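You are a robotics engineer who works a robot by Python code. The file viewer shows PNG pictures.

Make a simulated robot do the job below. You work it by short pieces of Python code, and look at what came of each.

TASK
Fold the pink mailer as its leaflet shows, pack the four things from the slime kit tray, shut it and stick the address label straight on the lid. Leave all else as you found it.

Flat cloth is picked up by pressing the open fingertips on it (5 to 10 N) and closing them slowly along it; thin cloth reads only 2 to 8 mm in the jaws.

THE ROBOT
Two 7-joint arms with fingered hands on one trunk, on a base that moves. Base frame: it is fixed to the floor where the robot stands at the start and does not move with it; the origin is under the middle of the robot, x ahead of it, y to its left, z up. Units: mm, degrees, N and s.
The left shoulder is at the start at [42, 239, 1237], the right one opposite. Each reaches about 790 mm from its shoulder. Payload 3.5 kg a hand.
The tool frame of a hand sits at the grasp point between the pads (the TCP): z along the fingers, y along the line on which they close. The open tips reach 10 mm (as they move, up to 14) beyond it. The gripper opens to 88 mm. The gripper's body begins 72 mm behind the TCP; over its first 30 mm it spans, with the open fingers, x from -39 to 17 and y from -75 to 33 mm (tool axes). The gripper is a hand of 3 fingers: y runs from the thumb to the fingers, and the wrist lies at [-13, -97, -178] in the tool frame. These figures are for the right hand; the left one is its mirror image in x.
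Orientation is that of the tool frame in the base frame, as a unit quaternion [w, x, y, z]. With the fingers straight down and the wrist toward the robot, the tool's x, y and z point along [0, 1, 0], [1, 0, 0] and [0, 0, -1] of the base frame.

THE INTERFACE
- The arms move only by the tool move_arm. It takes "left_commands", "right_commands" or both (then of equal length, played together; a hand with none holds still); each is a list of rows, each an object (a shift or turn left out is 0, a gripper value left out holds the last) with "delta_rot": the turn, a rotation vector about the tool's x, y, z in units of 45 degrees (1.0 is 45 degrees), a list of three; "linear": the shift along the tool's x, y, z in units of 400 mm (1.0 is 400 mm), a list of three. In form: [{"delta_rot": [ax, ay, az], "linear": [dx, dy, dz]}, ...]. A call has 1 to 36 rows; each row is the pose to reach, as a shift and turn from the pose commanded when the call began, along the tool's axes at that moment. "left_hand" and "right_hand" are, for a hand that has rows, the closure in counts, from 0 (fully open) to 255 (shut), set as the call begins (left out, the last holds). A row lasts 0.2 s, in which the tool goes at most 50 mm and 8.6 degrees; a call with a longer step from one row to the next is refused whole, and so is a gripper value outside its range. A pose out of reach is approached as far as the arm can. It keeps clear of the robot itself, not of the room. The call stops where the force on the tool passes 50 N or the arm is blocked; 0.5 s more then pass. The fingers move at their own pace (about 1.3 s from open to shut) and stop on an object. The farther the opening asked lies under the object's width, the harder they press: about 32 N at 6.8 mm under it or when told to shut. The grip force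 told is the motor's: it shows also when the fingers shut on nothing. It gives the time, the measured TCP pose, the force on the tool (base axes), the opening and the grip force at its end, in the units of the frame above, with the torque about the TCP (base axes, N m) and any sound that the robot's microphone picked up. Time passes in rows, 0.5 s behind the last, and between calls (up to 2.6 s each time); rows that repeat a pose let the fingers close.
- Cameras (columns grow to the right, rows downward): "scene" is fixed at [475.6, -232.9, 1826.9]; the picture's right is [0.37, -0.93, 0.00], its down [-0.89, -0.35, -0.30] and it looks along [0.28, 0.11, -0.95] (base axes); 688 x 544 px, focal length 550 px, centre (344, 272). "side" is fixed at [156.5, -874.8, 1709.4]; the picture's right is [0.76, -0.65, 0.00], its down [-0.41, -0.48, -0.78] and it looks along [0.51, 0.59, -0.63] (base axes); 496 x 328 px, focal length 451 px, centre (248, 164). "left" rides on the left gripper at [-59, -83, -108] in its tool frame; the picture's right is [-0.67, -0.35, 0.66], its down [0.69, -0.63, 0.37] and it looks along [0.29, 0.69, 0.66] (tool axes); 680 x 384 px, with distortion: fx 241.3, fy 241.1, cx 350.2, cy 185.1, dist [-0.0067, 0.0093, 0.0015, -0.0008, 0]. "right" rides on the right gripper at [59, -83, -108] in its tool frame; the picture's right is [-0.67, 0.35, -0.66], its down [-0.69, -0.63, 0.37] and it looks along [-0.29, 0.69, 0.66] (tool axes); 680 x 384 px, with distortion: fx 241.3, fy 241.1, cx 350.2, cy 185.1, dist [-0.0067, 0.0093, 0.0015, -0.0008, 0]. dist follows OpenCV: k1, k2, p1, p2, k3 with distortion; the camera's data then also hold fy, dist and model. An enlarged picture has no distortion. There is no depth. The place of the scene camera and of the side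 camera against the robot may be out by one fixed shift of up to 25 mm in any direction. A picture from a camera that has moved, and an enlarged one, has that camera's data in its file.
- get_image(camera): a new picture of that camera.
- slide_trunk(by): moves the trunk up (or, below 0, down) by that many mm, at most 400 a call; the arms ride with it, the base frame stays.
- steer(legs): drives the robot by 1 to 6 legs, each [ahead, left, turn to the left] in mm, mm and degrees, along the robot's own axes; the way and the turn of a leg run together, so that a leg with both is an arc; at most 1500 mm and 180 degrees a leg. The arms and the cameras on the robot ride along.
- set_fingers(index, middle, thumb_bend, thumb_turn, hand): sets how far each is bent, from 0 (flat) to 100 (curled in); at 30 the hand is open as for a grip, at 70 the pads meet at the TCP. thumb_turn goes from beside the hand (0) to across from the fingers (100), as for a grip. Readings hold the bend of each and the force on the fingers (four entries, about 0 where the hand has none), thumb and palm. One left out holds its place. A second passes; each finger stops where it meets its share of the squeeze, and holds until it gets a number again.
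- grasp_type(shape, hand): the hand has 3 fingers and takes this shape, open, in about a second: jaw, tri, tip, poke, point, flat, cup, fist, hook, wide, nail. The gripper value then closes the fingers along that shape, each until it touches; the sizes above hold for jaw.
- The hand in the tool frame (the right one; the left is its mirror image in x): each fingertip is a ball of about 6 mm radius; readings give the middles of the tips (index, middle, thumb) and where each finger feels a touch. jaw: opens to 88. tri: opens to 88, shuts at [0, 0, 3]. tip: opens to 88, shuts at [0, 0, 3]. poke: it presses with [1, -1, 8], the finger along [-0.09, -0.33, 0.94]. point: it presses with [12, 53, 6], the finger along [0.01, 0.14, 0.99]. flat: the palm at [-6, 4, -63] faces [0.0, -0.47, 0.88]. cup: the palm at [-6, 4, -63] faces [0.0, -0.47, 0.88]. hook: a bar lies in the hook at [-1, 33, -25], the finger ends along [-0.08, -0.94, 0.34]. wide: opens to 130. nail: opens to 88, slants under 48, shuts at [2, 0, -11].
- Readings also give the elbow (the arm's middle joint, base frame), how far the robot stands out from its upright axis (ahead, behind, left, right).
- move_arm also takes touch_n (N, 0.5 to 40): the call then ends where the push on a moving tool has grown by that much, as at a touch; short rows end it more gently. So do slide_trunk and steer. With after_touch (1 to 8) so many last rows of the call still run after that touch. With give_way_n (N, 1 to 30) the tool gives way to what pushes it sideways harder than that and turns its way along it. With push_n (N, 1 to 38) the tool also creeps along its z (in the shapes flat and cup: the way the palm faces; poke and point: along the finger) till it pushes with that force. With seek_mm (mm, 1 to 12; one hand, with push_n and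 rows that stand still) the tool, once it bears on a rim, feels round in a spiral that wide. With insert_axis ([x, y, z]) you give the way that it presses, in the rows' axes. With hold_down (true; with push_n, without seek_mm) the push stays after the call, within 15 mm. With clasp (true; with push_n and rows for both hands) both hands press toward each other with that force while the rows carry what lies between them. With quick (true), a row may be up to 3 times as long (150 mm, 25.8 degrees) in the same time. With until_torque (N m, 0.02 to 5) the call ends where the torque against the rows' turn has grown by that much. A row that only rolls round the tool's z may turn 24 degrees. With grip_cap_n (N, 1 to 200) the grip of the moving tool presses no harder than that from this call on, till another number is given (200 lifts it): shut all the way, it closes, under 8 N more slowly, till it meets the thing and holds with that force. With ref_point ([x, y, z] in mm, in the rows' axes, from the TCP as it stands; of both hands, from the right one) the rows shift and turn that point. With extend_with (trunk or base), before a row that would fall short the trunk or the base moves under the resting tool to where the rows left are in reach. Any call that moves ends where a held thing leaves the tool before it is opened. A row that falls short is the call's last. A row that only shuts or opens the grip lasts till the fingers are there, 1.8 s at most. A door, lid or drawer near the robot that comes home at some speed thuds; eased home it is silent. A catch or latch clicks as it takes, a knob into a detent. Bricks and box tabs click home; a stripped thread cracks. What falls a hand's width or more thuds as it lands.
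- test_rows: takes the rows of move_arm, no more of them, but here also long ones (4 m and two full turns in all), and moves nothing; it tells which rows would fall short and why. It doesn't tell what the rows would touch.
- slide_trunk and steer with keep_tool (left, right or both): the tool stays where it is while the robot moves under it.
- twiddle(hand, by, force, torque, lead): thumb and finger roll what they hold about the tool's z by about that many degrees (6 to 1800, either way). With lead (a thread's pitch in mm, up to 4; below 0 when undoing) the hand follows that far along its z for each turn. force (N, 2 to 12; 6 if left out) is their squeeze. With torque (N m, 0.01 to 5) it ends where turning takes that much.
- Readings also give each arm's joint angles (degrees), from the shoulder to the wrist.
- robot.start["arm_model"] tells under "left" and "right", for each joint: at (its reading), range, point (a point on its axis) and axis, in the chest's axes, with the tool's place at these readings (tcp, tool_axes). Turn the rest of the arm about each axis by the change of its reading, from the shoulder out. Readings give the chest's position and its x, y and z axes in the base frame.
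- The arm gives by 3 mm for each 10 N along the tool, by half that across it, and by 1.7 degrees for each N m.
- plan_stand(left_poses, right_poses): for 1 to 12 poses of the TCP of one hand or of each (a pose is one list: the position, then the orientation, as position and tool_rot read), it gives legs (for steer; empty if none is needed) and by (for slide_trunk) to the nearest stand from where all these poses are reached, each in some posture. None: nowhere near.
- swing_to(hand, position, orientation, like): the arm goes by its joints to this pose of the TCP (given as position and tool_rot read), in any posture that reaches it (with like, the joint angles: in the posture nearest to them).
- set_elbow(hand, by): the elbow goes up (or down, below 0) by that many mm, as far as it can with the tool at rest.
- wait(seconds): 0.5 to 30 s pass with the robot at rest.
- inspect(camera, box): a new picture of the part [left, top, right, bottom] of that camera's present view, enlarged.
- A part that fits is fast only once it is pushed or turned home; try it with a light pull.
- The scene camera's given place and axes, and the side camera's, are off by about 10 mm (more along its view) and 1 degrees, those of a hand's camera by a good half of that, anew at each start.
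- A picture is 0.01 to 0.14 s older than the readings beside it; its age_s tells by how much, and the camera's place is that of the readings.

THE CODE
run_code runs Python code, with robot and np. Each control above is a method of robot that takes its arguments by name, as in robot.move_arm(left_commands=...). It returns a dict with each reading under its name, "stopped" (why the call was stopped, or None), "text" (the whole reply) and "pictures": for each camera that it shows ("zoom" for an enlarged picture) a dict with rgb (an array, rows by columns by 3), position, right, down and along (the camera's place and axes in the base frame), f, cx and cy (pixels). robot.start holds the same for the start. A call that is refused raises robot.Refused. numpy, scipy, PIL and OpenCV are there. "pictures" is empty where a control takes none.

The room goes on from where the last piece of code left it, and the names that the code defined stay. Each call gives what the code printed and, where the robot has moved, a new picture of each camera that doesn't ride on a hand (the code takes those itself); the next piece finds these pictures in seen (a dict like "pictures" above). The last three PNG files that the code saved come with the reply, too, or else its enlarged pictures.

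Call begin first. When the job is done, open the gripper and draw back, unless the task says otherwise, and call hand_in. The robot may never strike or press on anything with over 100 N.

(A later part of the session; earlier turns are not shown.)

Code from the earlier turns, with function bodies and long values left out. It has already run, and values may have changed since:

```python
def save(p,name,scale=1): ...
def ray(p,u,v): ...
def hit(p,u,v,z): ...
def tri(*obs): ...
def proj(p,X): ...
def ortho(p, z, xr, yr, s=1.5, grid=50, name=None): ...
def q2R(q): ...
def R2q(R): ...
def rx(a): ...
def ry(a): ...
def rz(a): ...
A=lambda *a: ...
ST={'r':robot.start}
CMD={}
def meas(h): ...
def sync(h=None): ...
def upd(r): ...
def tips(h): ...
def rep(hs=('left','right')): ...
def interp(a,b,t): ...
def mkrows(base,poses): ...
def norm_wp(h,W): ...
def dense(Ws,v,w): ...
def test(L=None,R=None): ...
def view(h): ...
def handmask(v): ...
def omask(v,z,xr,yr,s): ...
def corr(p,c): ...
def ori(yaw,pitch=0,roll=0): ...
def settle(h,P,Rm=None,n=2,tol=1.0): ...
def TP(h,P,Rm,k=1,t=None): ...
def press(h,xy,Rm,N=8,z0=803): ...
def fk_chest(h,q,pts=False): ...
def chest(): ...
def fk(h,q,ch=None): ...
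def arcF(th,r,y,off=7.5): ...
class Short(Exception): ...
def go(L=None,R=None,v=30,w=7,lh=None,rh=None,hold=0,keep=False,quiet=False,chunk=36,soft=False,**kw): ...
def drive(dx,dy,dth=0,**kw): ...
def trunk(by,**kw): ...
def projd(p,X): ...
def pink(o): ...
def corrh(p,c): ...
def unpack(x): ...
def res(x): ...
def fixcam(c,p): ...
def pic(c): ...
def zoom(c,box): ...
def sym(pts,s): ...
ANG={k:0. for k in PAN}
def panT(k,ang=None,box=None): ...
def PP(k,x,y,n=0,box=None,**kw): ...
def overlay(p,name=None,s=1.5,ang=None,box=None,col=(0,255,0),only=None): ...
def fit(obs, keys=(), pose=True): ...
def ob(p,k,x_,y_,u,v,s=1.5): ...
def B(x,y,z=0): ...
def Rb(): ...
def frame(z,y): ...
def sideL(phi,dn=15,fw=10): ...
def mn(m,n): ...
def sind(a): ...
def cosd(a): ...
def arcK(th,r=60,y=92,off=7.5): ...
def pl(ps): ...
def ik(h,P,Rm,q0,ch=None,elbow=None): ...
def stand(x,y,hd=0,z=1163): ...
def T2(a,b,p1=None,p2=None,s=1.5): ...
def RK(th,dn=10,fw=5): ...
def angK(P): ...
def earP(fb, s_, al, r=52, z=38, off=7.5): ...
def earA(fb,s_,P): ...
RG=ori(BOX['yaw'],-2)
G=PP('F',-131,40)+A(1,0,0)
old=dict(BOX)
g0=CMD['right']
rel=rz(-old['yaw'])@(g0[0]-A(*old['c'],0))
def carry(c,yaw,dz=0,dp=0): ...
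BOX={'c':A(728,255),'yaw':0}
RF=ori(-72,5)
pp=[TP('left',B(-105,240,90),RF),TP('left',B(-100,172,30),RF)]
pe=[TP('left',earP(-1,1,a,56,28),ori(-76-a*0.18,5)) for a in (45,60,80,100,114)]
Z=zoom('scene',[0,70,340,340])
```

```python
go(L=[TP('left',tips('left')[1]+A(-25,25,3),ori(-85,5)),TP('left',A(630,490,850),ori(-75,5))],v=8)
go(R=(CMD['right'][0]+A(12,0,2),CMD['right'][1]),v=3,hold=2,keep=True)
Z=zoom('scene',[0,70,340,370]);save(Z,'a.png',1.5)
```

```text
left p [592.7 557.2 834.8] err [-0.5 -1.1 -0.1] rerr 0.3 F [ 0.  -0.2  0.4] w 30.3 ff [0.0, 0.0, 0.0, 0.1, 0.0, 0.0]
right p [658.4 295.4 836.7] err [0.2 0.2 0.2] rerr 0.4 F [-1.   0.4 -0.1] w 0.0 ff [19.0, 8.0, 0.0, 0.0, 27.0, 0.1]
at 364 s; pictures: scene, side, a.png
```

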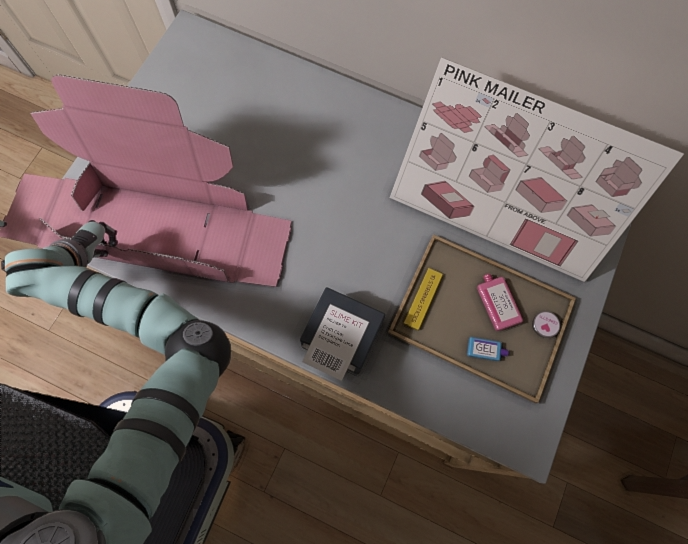

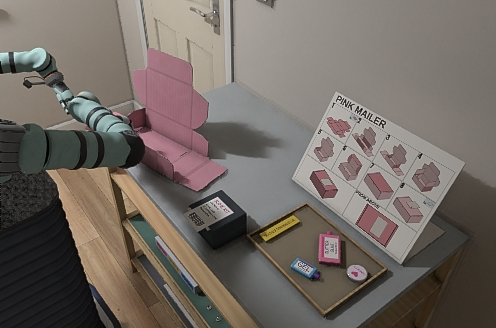

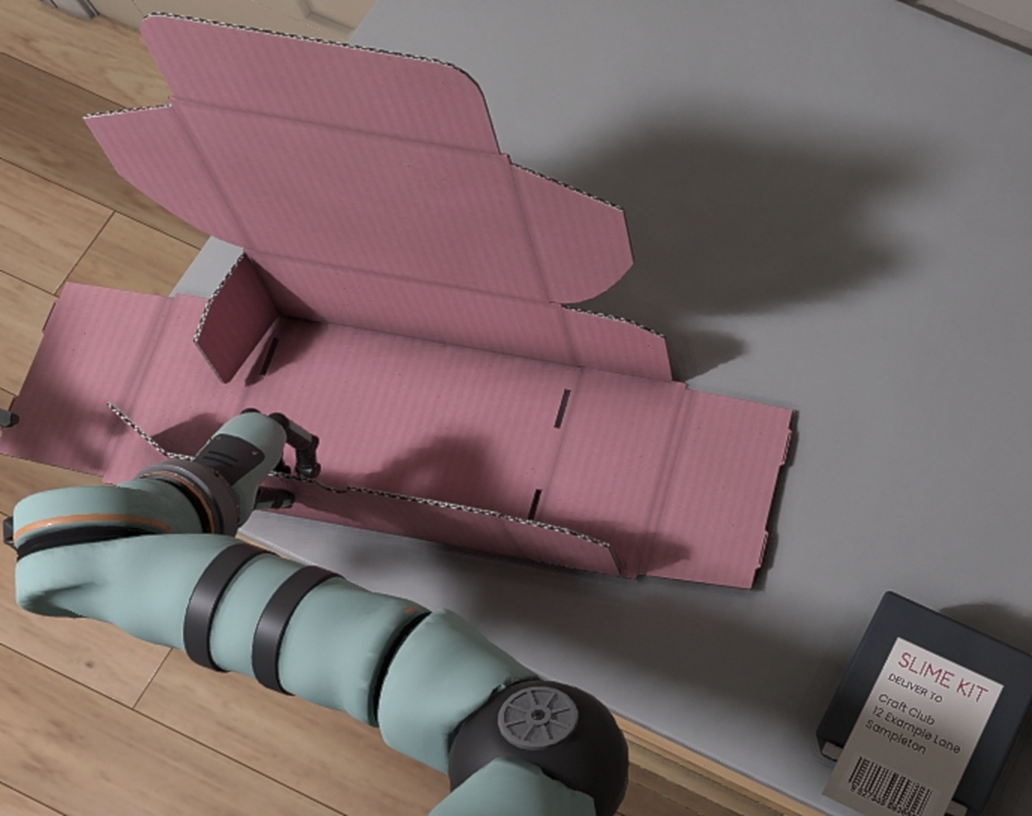

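```python
p,R_=CMD['right']
go(R=(p+A(-4,-3,0),rz(-9)@R_),v=3,w=1.5,hold=2,keep=True)
go(R=(CMD['right'][0]+A(0,0,-3),CMD['right'][1]),v=3,hold=2,keep=True)
go(R=CMD['right'],rh=110,hold=6,keep=True)
go(R=meas('right')[0]+A(0,0,75),v=15)
go(R=(A(680,170,930),ori(15)))
upd(robot.grasp_type(shape='poke',hand='right'))
Z=zoom('scene',[0,70,340,370]);save(Z,'a.png',1.5)
```

```text
right p [655.4 292.6 836.6] err [1.2 0.4 0.1] rerr 0.3 F [-0.4  0.4 -0.5] w 0.0 ff [19.5, 8.9, 0.0, 0.0, 28.3, 0.0]
right p [654.2 293.1 832.3] err [ 0.   0.9 -1.2] rerr 0.3 F [-1.1 -0.5  0.5] w 0.0 ff [20.4, 5.9, 0.0, 0.0, 26.2, 0.1]
right p [654.2 293.2 832.5] err [ 0.  1. -1.] rerr 0.2 F [ 0.2  0.2 -0.5] w 47.9 ff [0.0, 0.0, 0.0, 0.1, 0.0, 0.0]
right p [654.9 293.  908. ] err [ 0.7 -0.2  0.5] rerr 0.3 F [-0.2  0.5  0.4] w 47.9 ff [0.0, 0.0, 0.0, 0.0, 0.0, 0.0]
right p [681.1 169.  930.9] err [ 1.1 -1.   0.9] rerr 0.7 F [-0.4 -0.3  0.4] w 47.9 ff [0.0, 0.0, 0.0, 0.0, 0.0, 0.0]
at 375 s; pictures: scene, side, a.png
```

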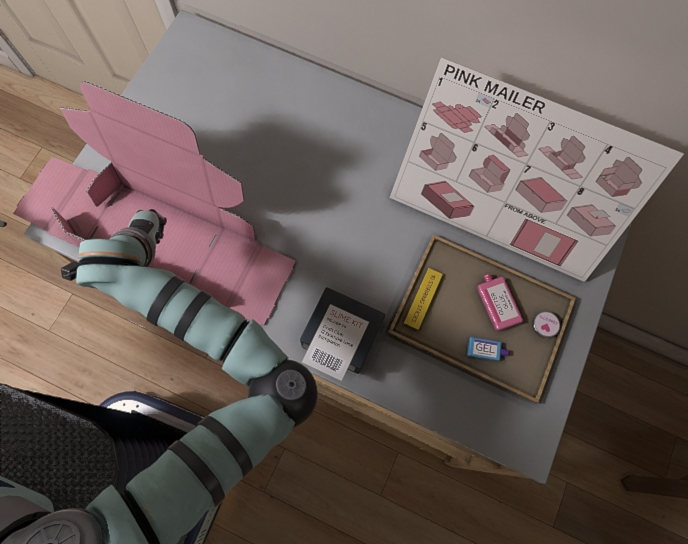

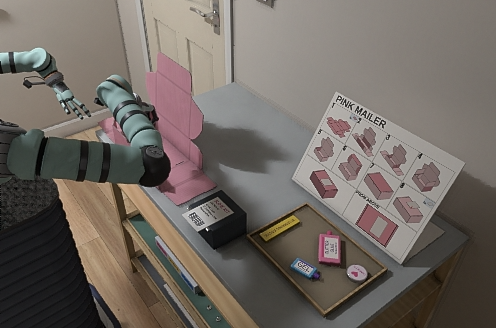

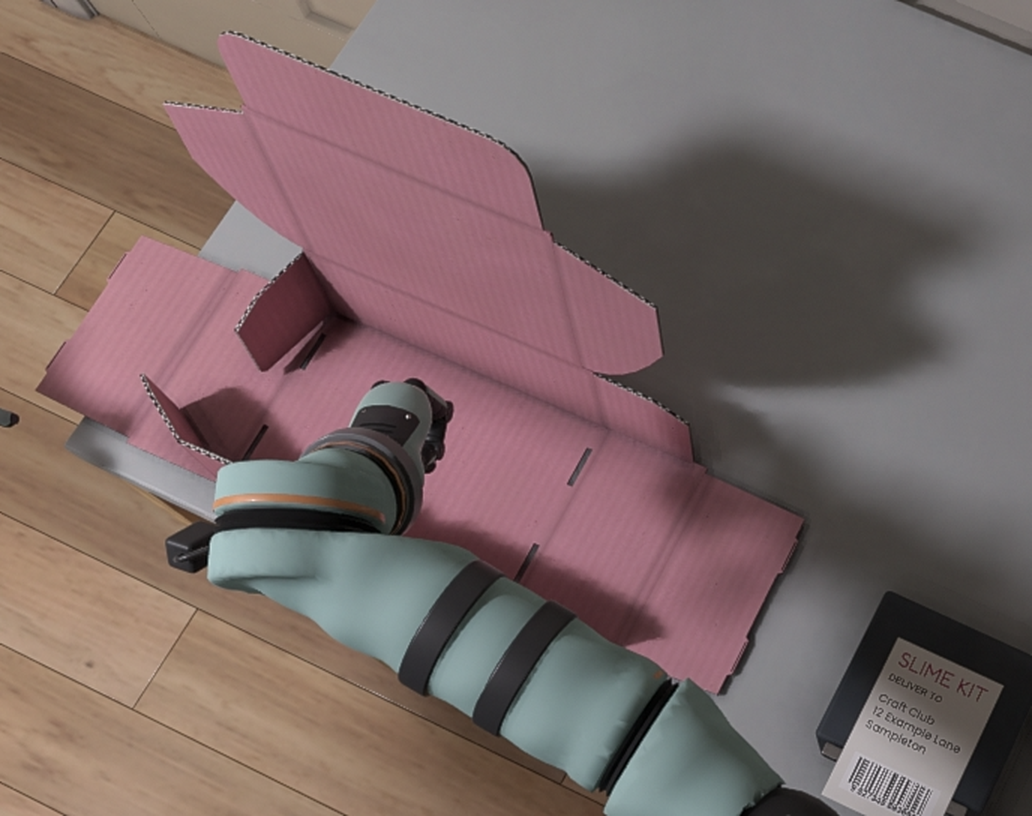

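```python
fit([ob(Z,'base',40.5,-111.7,580,467),ob(Z,'base',40.5,111.7,313,352),ob(Z,'IL',-71,280,36,388),ob(Z,'IL',71,280,141,237),ob(Z,'IR',-71,-280,719,694),ob(Z,'IR',71,-280,804,521),ob(Z,'FL',-137,188,141,376),ob(Z,'FL',-153,116,229,462),ob(Z,'KL',138,188,236,329),ob(Z,'WL',275,177,163,103),ob(Z,'WR',275,-177,657,308),ob(Z,'KR',138,-188,690,425)],['F','FL','KL','K','lid'])
RP=ori(25)
P=B(-5,15,0)
go(R=[(A(P[0],P[1],900),RP),(A(P[0],P[1],815),RP)],v=20,quiet=True)
press('right',P[:2],RP,25)
pe=[TP('left',earP(-1,1,a,56,26),ori(-74-a*0.18,5)) for a in (15,40,60,80,100,116)]
go(L=[TP('left',B(-90,215,40),ori(-75,5)),pe[0]],v=12,hold=1)
go(L=pe[1:],v=4,touch_n=5)
print(earA(-1,1,tips('left')[1]),earA(-1,1,tips('left')[0]))
ANG.update(FL=116)
overlay(pic('left'),'a.png');Z=zoom('scene',[0,120,230,300]);overlay(Z,'c.png');
```

```text
box [724.1 245.6] yaw -2.0 {'F': np.float64(99.9), 'FL': np.float64(23.1), 'KL': np.float64(75.7), 'K': np.float64(82.6), 'lid': np.float64(0.5)} res [  3.3   1.2   3.4   2.7   2.3   7.1   3.3   2.9   4.6   1.2   4.8  -0.4   1.3   2.1 -28.1 -21.9  -0.8   1.    1.1   2.    3.7   1.2   3.3  -0.2]
right p [721.2 262.3 791.9] err [-0.7  1.3  0.2] rerr 1.1 F [ 6.6  0.5 25. ] w 0.0 ff [24.9, 0.0, 0.0, 0.0, 0.1, 0.0]
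left p [625.3 492.4 787.4] err [ 1.5  1.  -1.5] rerr 0.4 F [0.  0.3 0.3] w 30.3 ff [0.0, 0.0, 0.0, 0.0, 0.0, 0.0]
left p [692.6 423.6 790.2] err [ 1.  -0.2  1.3] rerr 0.6 F [ 0.7  1.5 -0.7] w 30.5 ff [2.0, 0.0, 0.0, 0.0, 0.0, 0.0]
(np.float64(115.3), 58, 28) (np.float64(136.0), 32, 39)
at 391 s; pictures: scene, side, a.png, c.png
```

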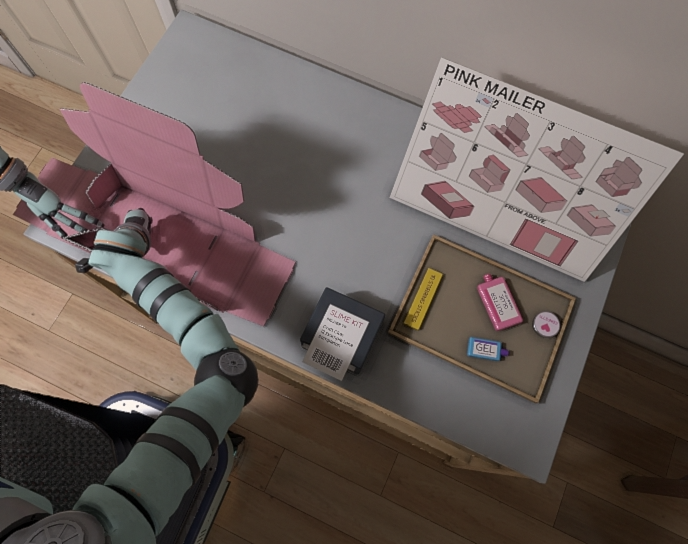

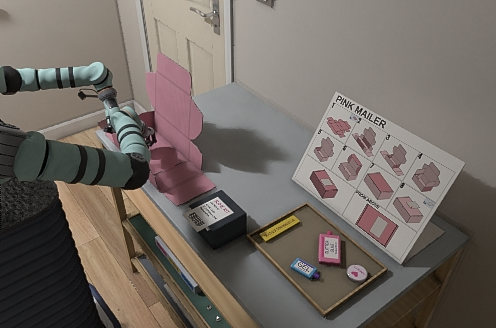

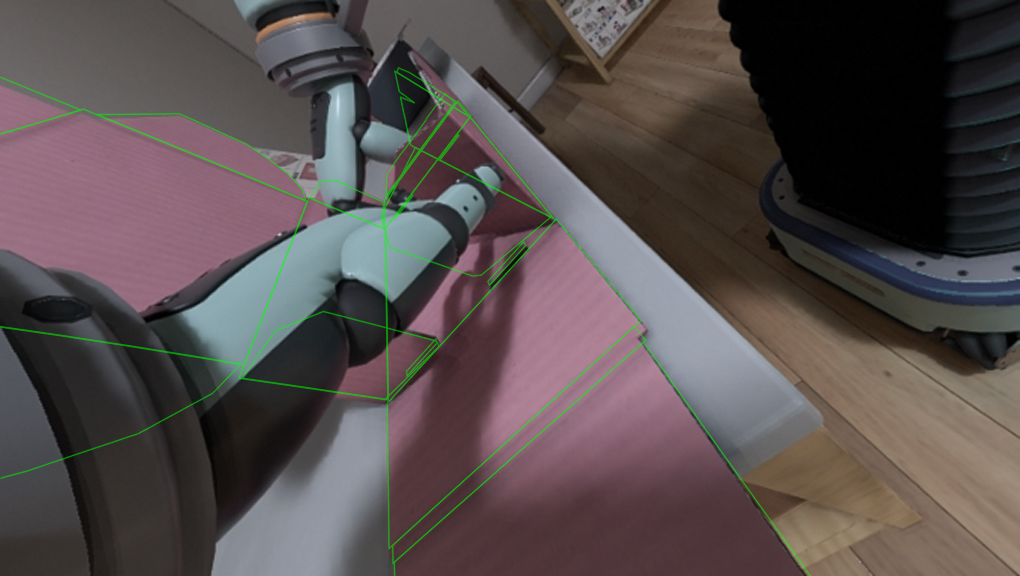

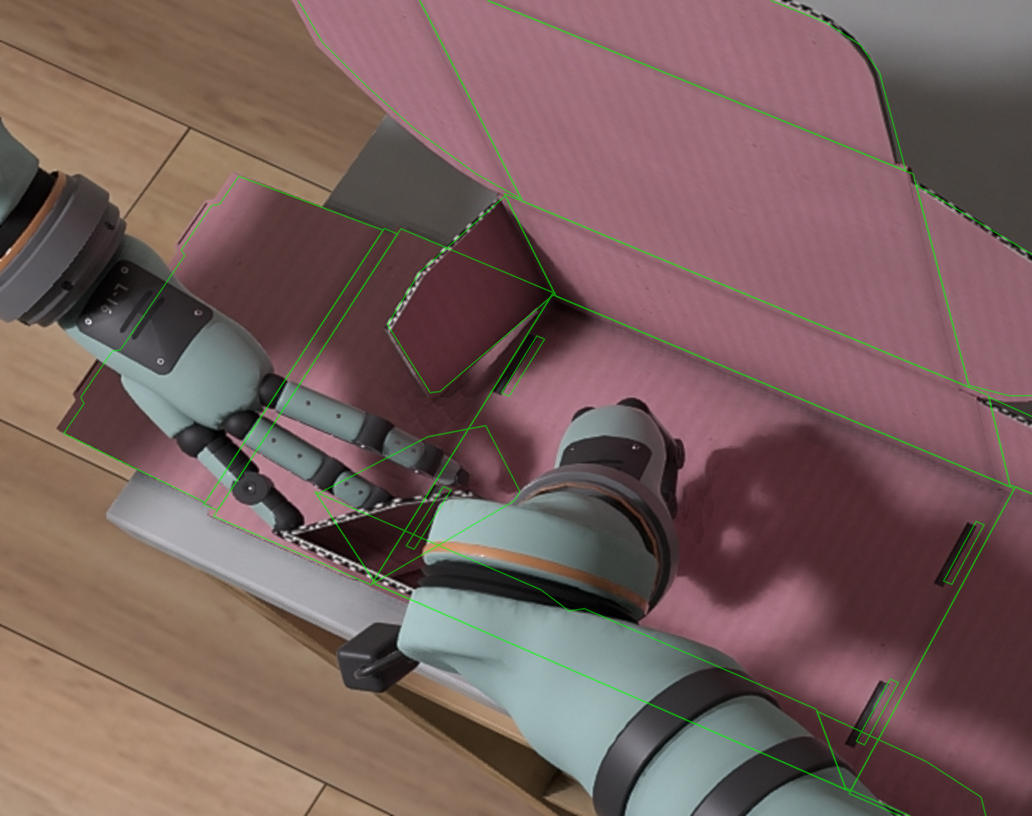

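```python
go(L=[TP('left',earP(-1,1,90,56,28),ori(-92,5)),TP('left',B(-30,190,45),ori(-90,5))],v=6,hold=2)
BOX={'c':A(724.5,249),'yaw':-2.2};ANG.update(F=91,FL=95)
PL=zoom('left',[200,30,500,260]);overlay(PL,'a.png');Z=zoom('scene',[0,120,230,300]);overlay(Z,'c.png');
```

```text
left p [681.4 513.4 808.4] err [-0.1 -1.1  0.5] rerr 0.5 F [ 0.9 -0.1 -0.2] w 29.5 ff [0.1, 0.1, 0.0, 0.0, 0.0, 0.0]
at 395 s; pictures: scene, side, a.png, c.png
```

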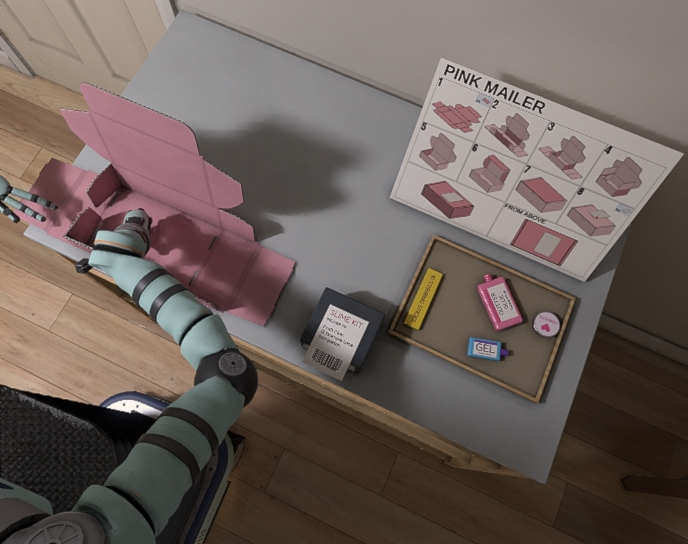

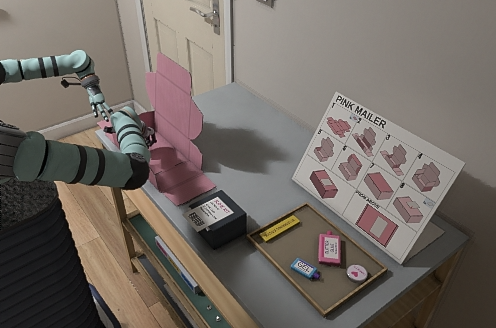

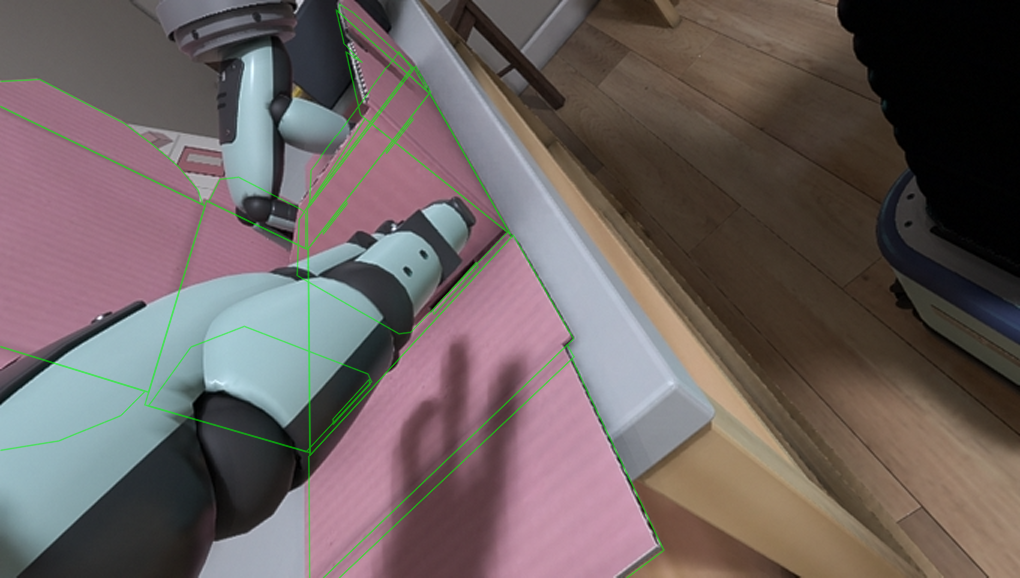

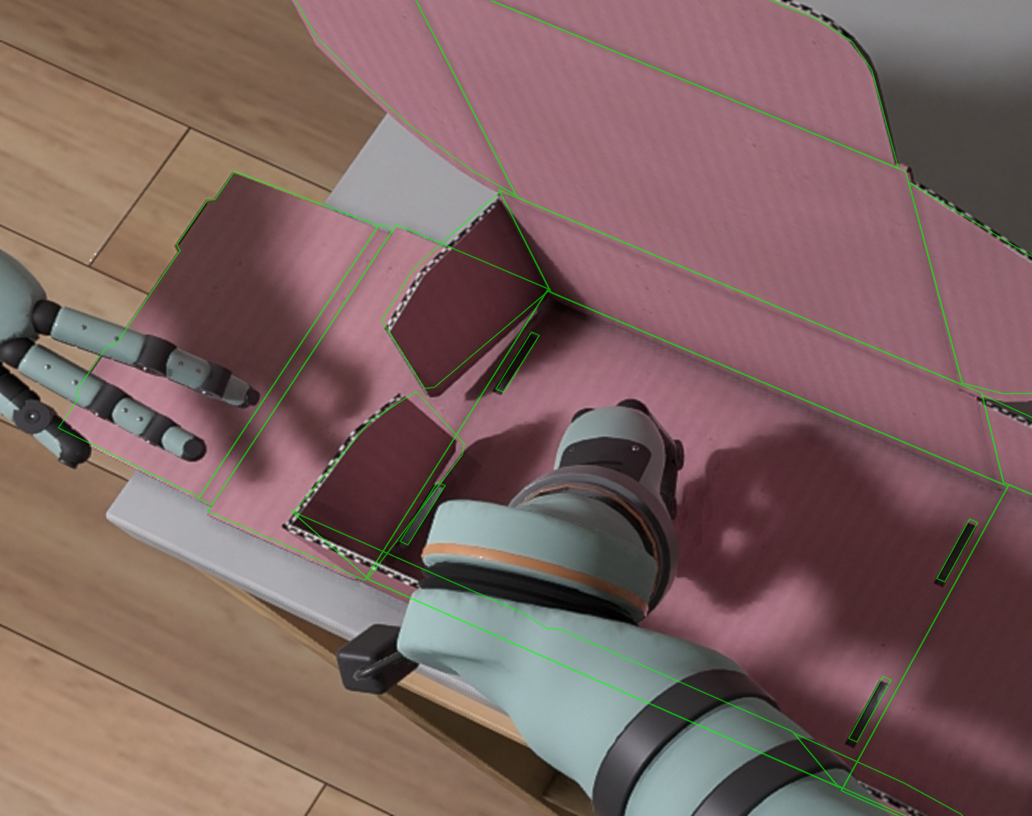

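```python
ANG.update(F=88,FL=93,K=86,lid=-2.5,KL=79)
p=meas('right')[0];sync('right')
go(R=[p+A(0,0,30),p+A(-5,-10,135)],L=[TP('left',B(-60,260,140),ori(-60,0))],v=15,quiet=True)
go(R=(A(640,20,950),ori(50)),quiet=True)
drive(60,0)
upd(robot.grasp_type(shape='poke',hand='left'))
upd(robot.grasp_type(shape='flat',hand='right'))
upd(robot.set_fingers(hand='right',index=8,middle=5));print(ST['r']['right_fingertips'])
RP=ori(-25)
P=B(-5,-10,0)
go(L=[(A(690,330,935),RP),(A(P[0],P[1],915),RP),(A(P[0],P[1],815),RP)],v=20,quiet=True)
press('left',P[:2],RP,25)
pp=[TP('right',B(-110,-215,110),ori(72,-5)),TP('right',B(-102,-172,28),ori(72,-5))]
pe=[TP('right',earP(-1,-1,a,56,26),ori(72+a*0.14,-5)) for a in (0,20,40,60,80,100,112)]
test(R=pp+pe)
overlay(pic('right'),'a.png');Z=zoom('scene',[0,70,340,370]);overlay(Z,'c.png');
```

```text
[256.1, 216.6, -0.4] None [484.0, 248.0, 601.0, 567.0]
[[9.1, 73.6, -13.2], [-8.9, 84.0, -11.2], [34.7, 47.5, -40.4]]
left p [716.9 238.6 792.6] err [ 0.2 -0.3  1.1] rerr 1.3 F [ 6.2 -5.2 25.2] w 0.0 ff [24.5, 0.0, 0.1, 0.0, 0.0, 0.1]
every row is in reach
right fingertips at the last pose, as now bent (base frame): [[680.0, 140.0, 808.0], [699.0, 149.0, 806.0], [654.0, 117.0, 837.0]]
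at 416 s; pictures: scene, side, a.png, c.png
```

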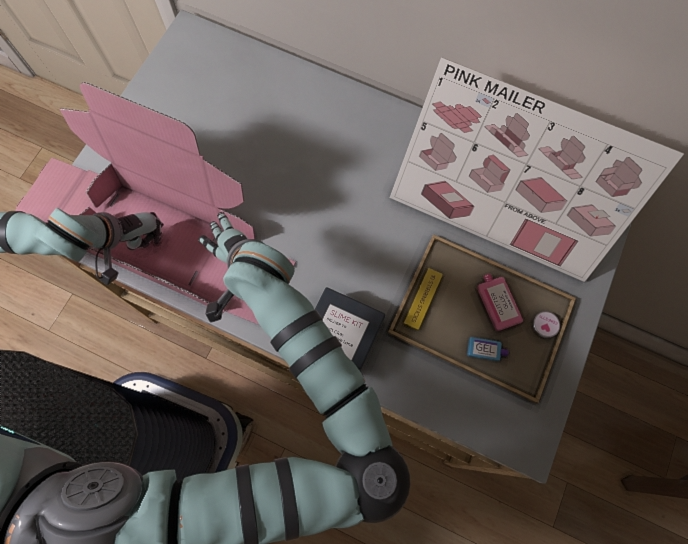

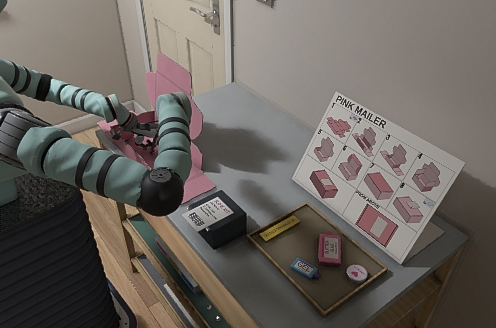

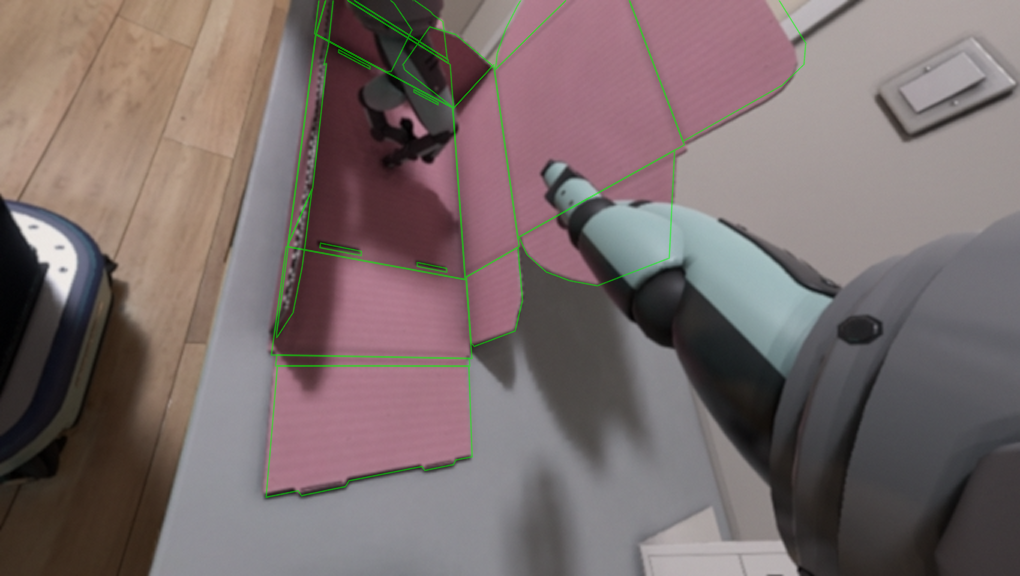

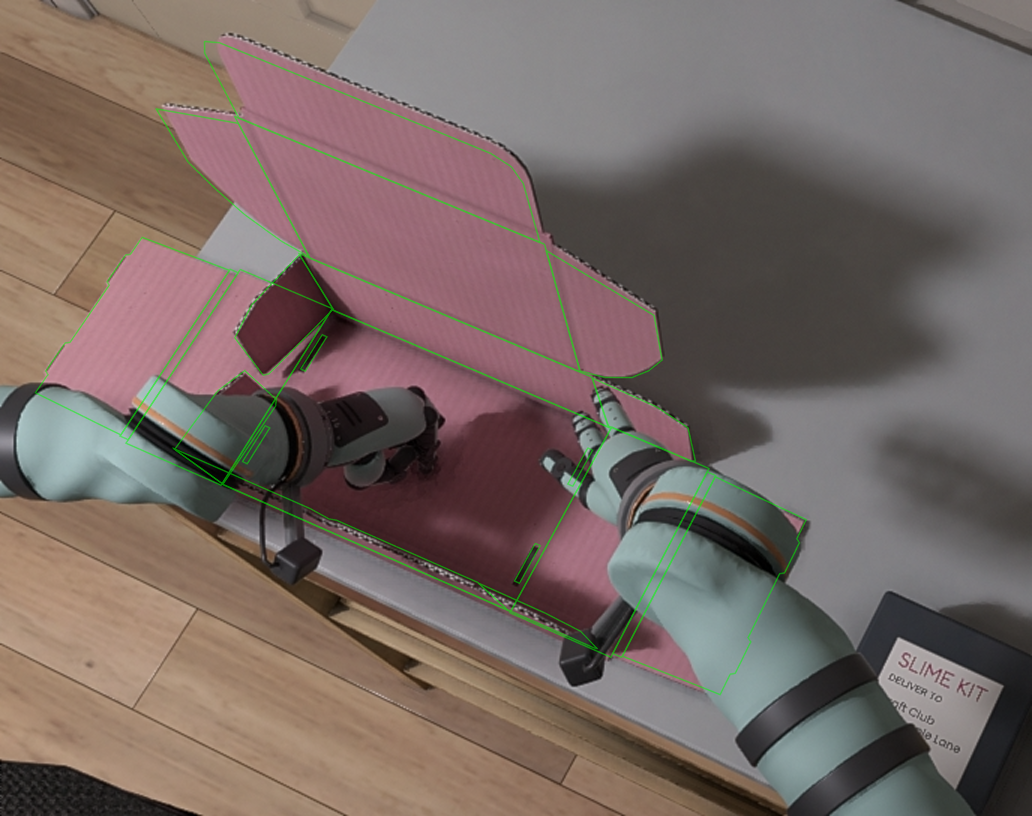

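```python
BOX={'c':A(723.5,249),'yaw':-2.2};ANG.update(F=85)
go(R=pp,v=20,hold=1)
print(ST['r']['right_elbow'])
go(R=pe[:5],v=4,touch_n=5)
print(earA(-1,-1,tips('right')[1]),earA(-1,-1,tips('right')[0]))
if not ST['r']['stopped']:
    go(R=pe[5:6],v=4,touch_n=5,keep=True)
    print(earA(-1,-1,tips('right')[1]),earA(-1,-1,tips('right')[0]))
ANG.update(FR=102)
overlay(pic('right'),'a.png');overlay(pic('left'),'b.png');
```

```text
right p [581.6   4.4 801.6] err [ 0.3  1.1 -1.6] rerr 0.2 F [-0.8  0.8 -0.1] w 30.4 ff [0.0, 0.0, 0.0, 0.0, 0.1, 0.0]
[398.6, -295.8, 1065.4]
right p [678.4  34.5 804. ] err [1.  0.6 2.8] rerr 0.2 F [ 0.3 -1.3 -0.4] w 29.4 ff [0.0, 1.5, 0.0, 0.0, 0.0, 0.1]
(np.float64(74.8), 50, 26) (np.float64(64.9), 44, 32)
right p [685.4  52.1 803. ] err [ 0.6 -0.3  1.8] rerr 0.4 F [ 0.  -0.4 -0.2] w 30.2 ff [0.1, 0.9, 0.1, 0.0, 0.0, 0.1]
(np.float64(99.0), 64, 30) (np.float64(90.1), 40, 30)
at 428 s; pictures: scene, side, a.png, b.png
```

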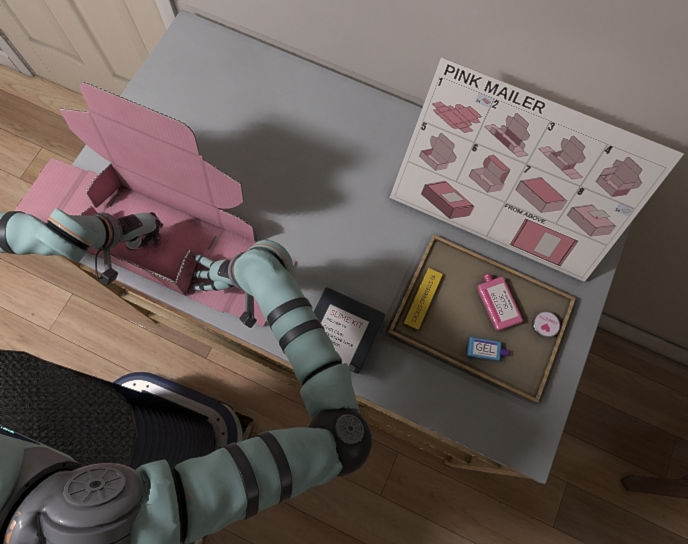

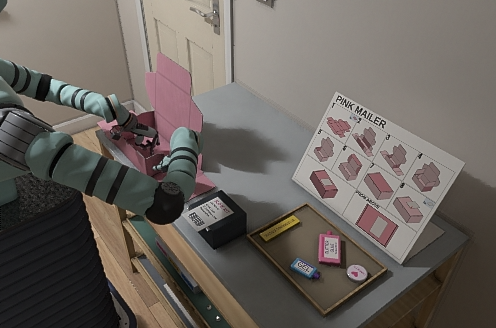

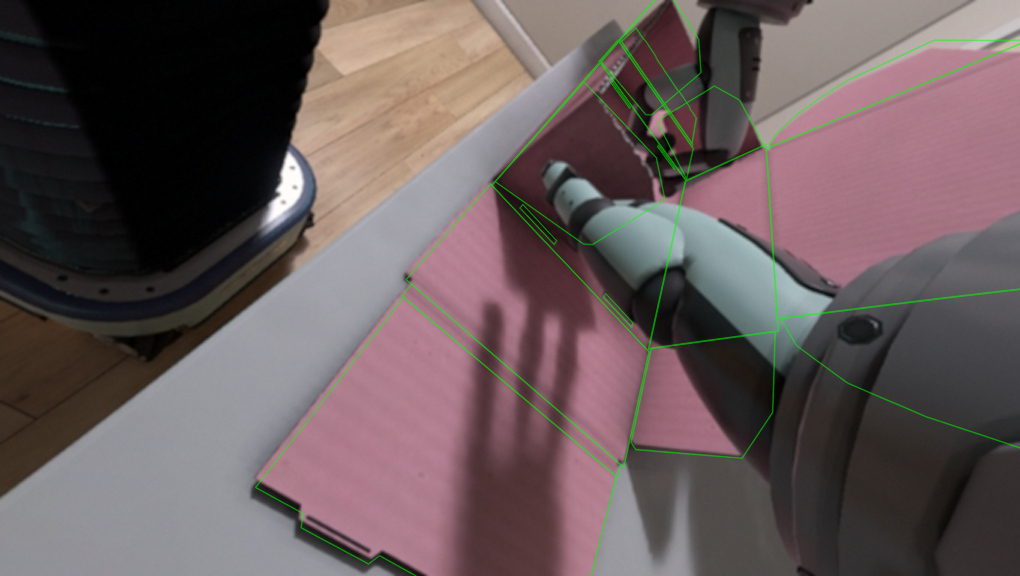

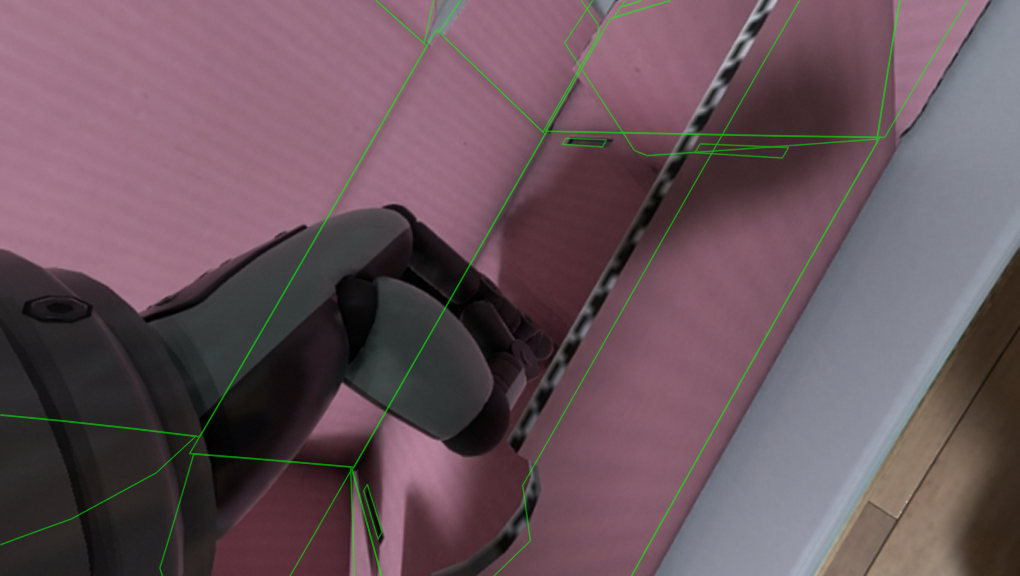

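```python
go(R=[TP('right',earP(-1,-1,a,54,28),ori(84,-5)) for a in (108,118)],v=4,touch_n=5,keep=True)
print(earA(-1,-1,tips('right')[1]),earA(-1,-1,tips('right')[0]))
go(R=[TP('right',earP(-1,-1,90,56,28),ori(84,-5)),TP('right',B(-25,-200,60),ori(80,-5))],v=6,hold=1)
ANG.update(FR=83,F=88)
overlay(pic('right'),'a.png');overlay(zoom('scene',[80,150,300,340]),'b.png')
upd(robot.set_fingers(hand='right',index=15,middle=20));print(ST['r']['right_fingertips'])
def RKr(th,dn=10,fw=5): return mn(Rb()@rz(-fw)@A(0,cosd(dn),-sind(dn)),Rb()@A(-sind(th),0,cosd(th)))
RE=RKr(90,27,15)
pp=[TP('right',B(20,-235,75),RKr(125,32,15)),TP('right',B(105,-225,45),RE),TP('right',B(105,-170,30),RE)]
pe=[TP('right',earP(1,-1,a,54,27),RE) for a in (0,20,40,60,80,100,116)]
test(R=pp+pe)
q=np.array(ST['r']['right_joint angles'])
for P,Rm in pp+pe[-1:]:
    q,e=ik('right',P,Rm,q);print(q,'%.1f'%e,fk('right',q)[2][3:6].ravel())
```

```text
right p [671.7  69.1 802.8] err [ 1.8 -0.5  1.6] rerr 0.3 F [ 0.4 -1.4 -0.6] w 30.0 ff [0.1, 1.4, 0.1, 0.0, 0.0, 0.0]
(np.float64(136.2), 46, 36) (np.float64(122.8), 30, 30)
right p [675.6 -41.4 829.7] err [-1.1  0.5  2.4] rerr 0.5 F [-0.7  0.7  0.5] w 30.1 ff [0.1, 0.0, 0.0, 0.0, 0.0, 0.0]
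[[8.4, 66.7, -6.9], [-8.6, 79.7, -5.7], [34.7, 47.5, -40.4]]
every row is in reach
right fingertips at the last pose, as now bent (base frame): [[736.0, 150.0, 826.0], [746.0, 149.0, 807.0], [739.0, 129.0, 867.0]]
[ 31.1  66.4 -36.6  92.7 139.4 -71.6   1. ] 0.0 [ 423.6 -280.5 1051.2  514.9 -267.8 1024.6  688.3 -187.2  989.9]
[ 44.3  49.6 -41.6  58.8 154.6 -85.8  16.9] 0.0 [ 496.4 -214.1 1018.1  584.8 -225.9  983.1  770.4 -195.1  933.9]
[ 44.7  45.1 -43.6  61.8 148.6 -77.7  17.3] 0.0 [ 503.7 -194.9 1004.1  592.3 -194.5  967.6  772.5 -140.1  918.9]
[ 35.6  48.6 -46.6  89.2 132.8 -56.8  24.6] 0.0 [ 462.1 -217.8  987.5  545.  -183.3  953.5  695.4  -66.2  915.9]
at 436 s; pictures: scene, side, a.png, b.png
```

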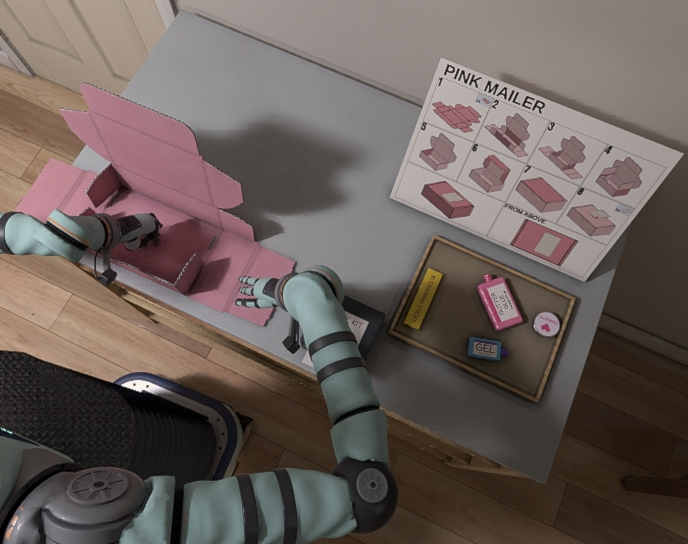

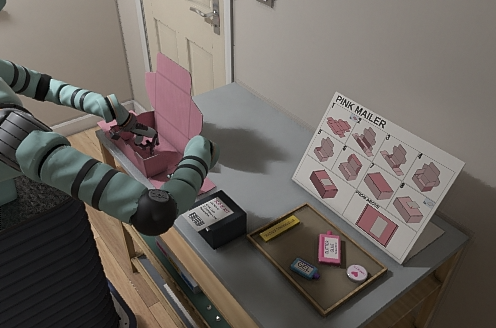

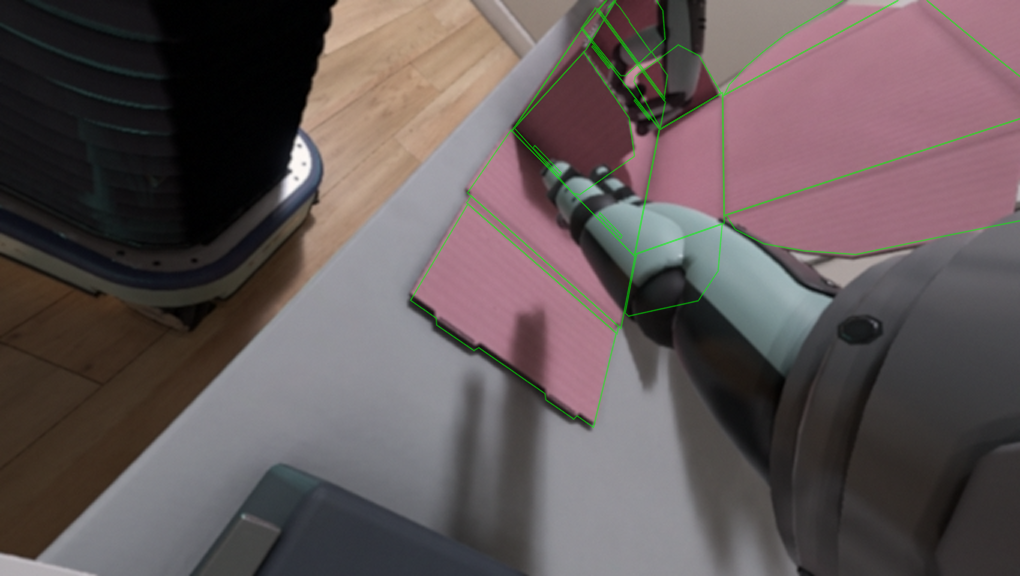

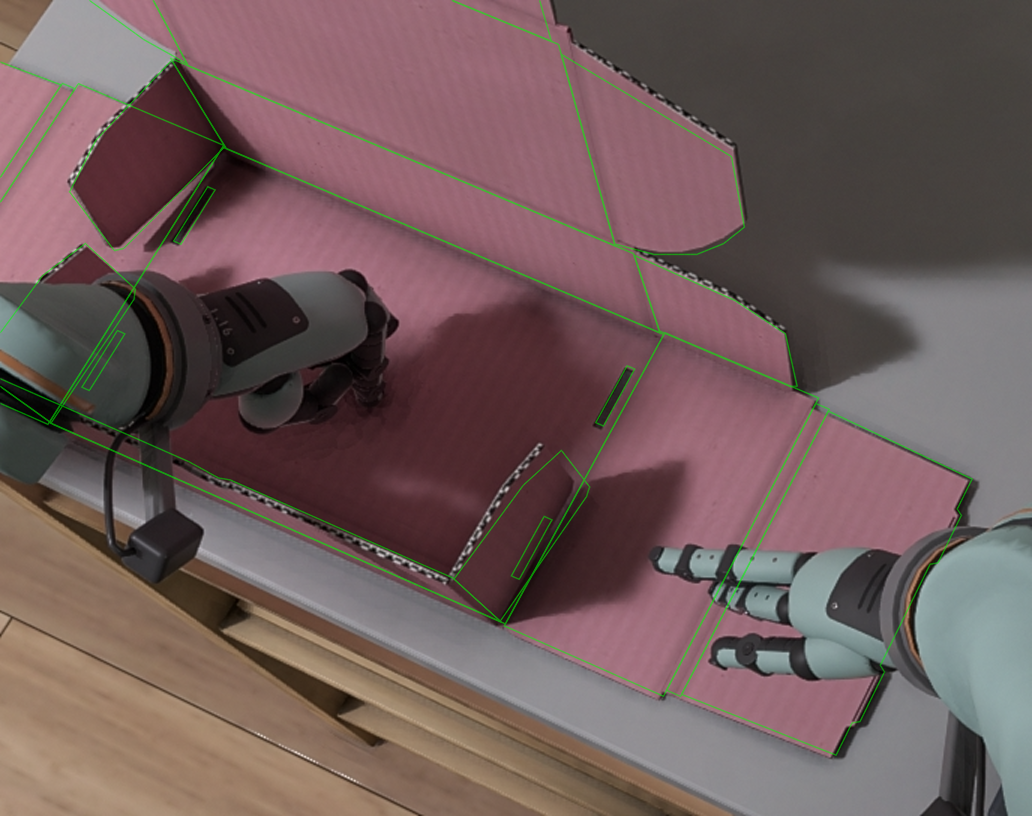

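```python
ANG.update(FR=91,F=87)
go(R=pp,v=20,hold=1)
tR=ST['r']['right_fingertips'][1];print(tR,tips('right'))
pe=[TP('right',earP(1,-1,a,54,27),RE,t=tR) for a in (0,20,40,60,80,100)]
go(R=pe,v=4,touch_n=5)
print(earA(1,-1,tips('right')[1]),earA(1,-1,tips('right')[0]))
ANG.update(KR=103)
overlay(pic('right'),'a.png');overlay(zoom('scene',[80,150,300,340]),'b.png');
```

```text
right p [756.7  43.4 835. ] err [ 3.8 -0.8 -1.4] rerr 0.3 F [-0.3  0.3  0. ] w 31.2 ff [0.1, 0.0, 0.0, 0.0, 0.0, 0.0]
[-8.6, 79.7, -5.7] [[816.   74.7 826.8]
 [825.8  74.  807.7]
 [819.4  52.7 867.9]]
right p [670.9 103.7 834.7] err [-1.8  0.3  1.3] rerr 0.6 F [-0.2 -0.6  0. ] w 30.0 ff [1.0, 0.1, 0.1, 0.0, 0.0, 0.1]
(np.float64(98.7), 52, 27) (np.float64(97.9), 46, 49)
at 448 s; pictures: scene, side, a.png, b.png
```

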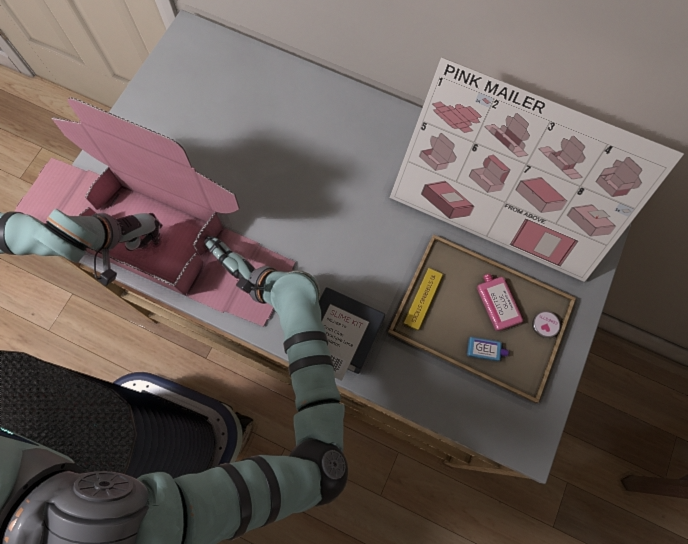

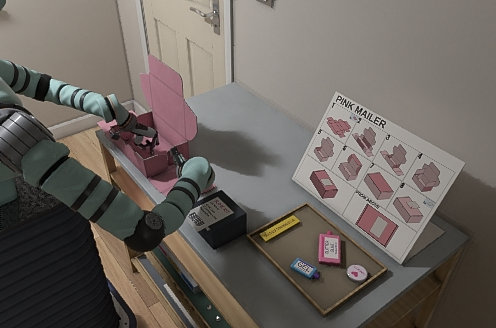

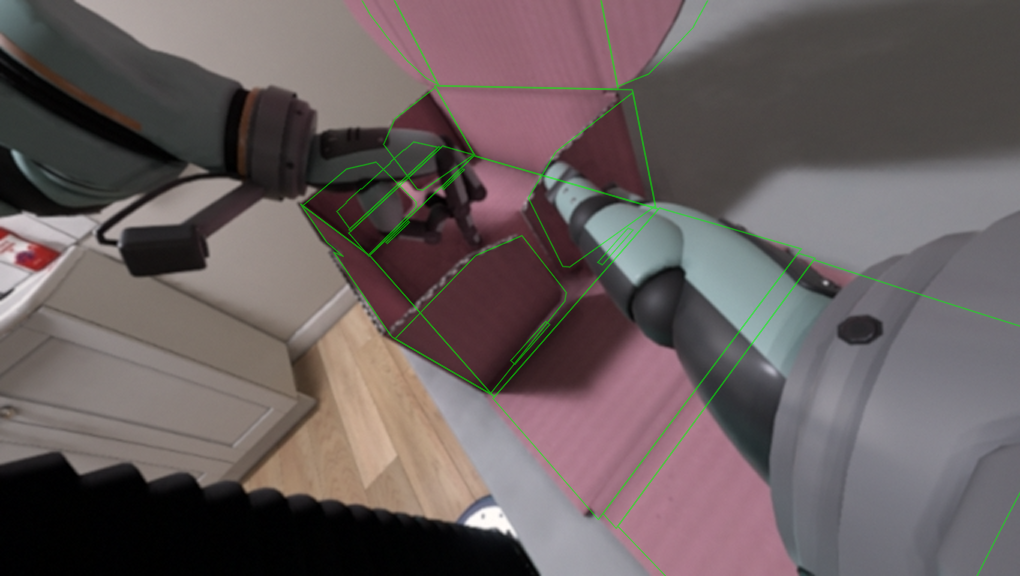

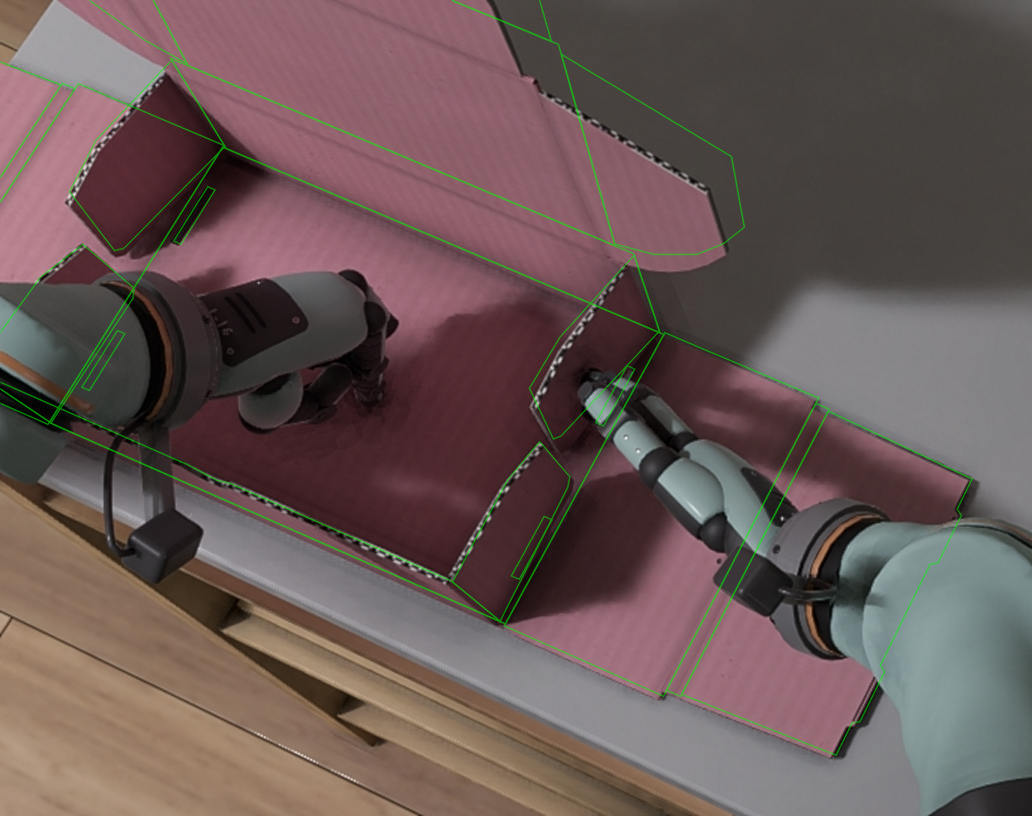

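```python
go(R=[TP('right',earP(1,-1,a,54,27),RE,t=tR) for a in (110,119)],v=4,touch_n=5,keep=True)
print(earA(1,-1,tips('right')[1]),earA(1,-1,tips('right')[0]))
go(R=[TP('right',earP(1,-1,90,54,27),RE,t=tR),TP('right',B(20,-175,45),RE,t=tR),TP('right',B(10,-230,90),RKr(125,32,15),t=tR)],v=8,hold=1)
ANG.update(KR=82)
PR=pic('right');overlay(PR,'a.png');Z=zoom('scene',[80,150,300,340]);overlay(Z,'b.png');ZS=zoom('side',[105,60,235,210]);overlay(ZS,'c.png',2);
```

```text
right p [674.5 121.3 833.8] err [-2.4  0.5  0.4] rerr 0.6 F [-0.4 -1.1  0.4] w 29.8 ff [1.1, 0.1, 0.1, 0.1, 0.0, 0.0]
(np.float64(118.6), 52, 26) (np.float64(120.2), 48, 48)
right p [657.5 -25.8 874.8] err [-1.   0.4 -1.4] rerr 0.3 F [-0.3 -0.1  0.1] w 29.5 ff [0.0, 0.0, 0.1, 0.1, 0.0, 0.0]
at 455 s; pictures: scene, side, a.png, b.png, c.png
```

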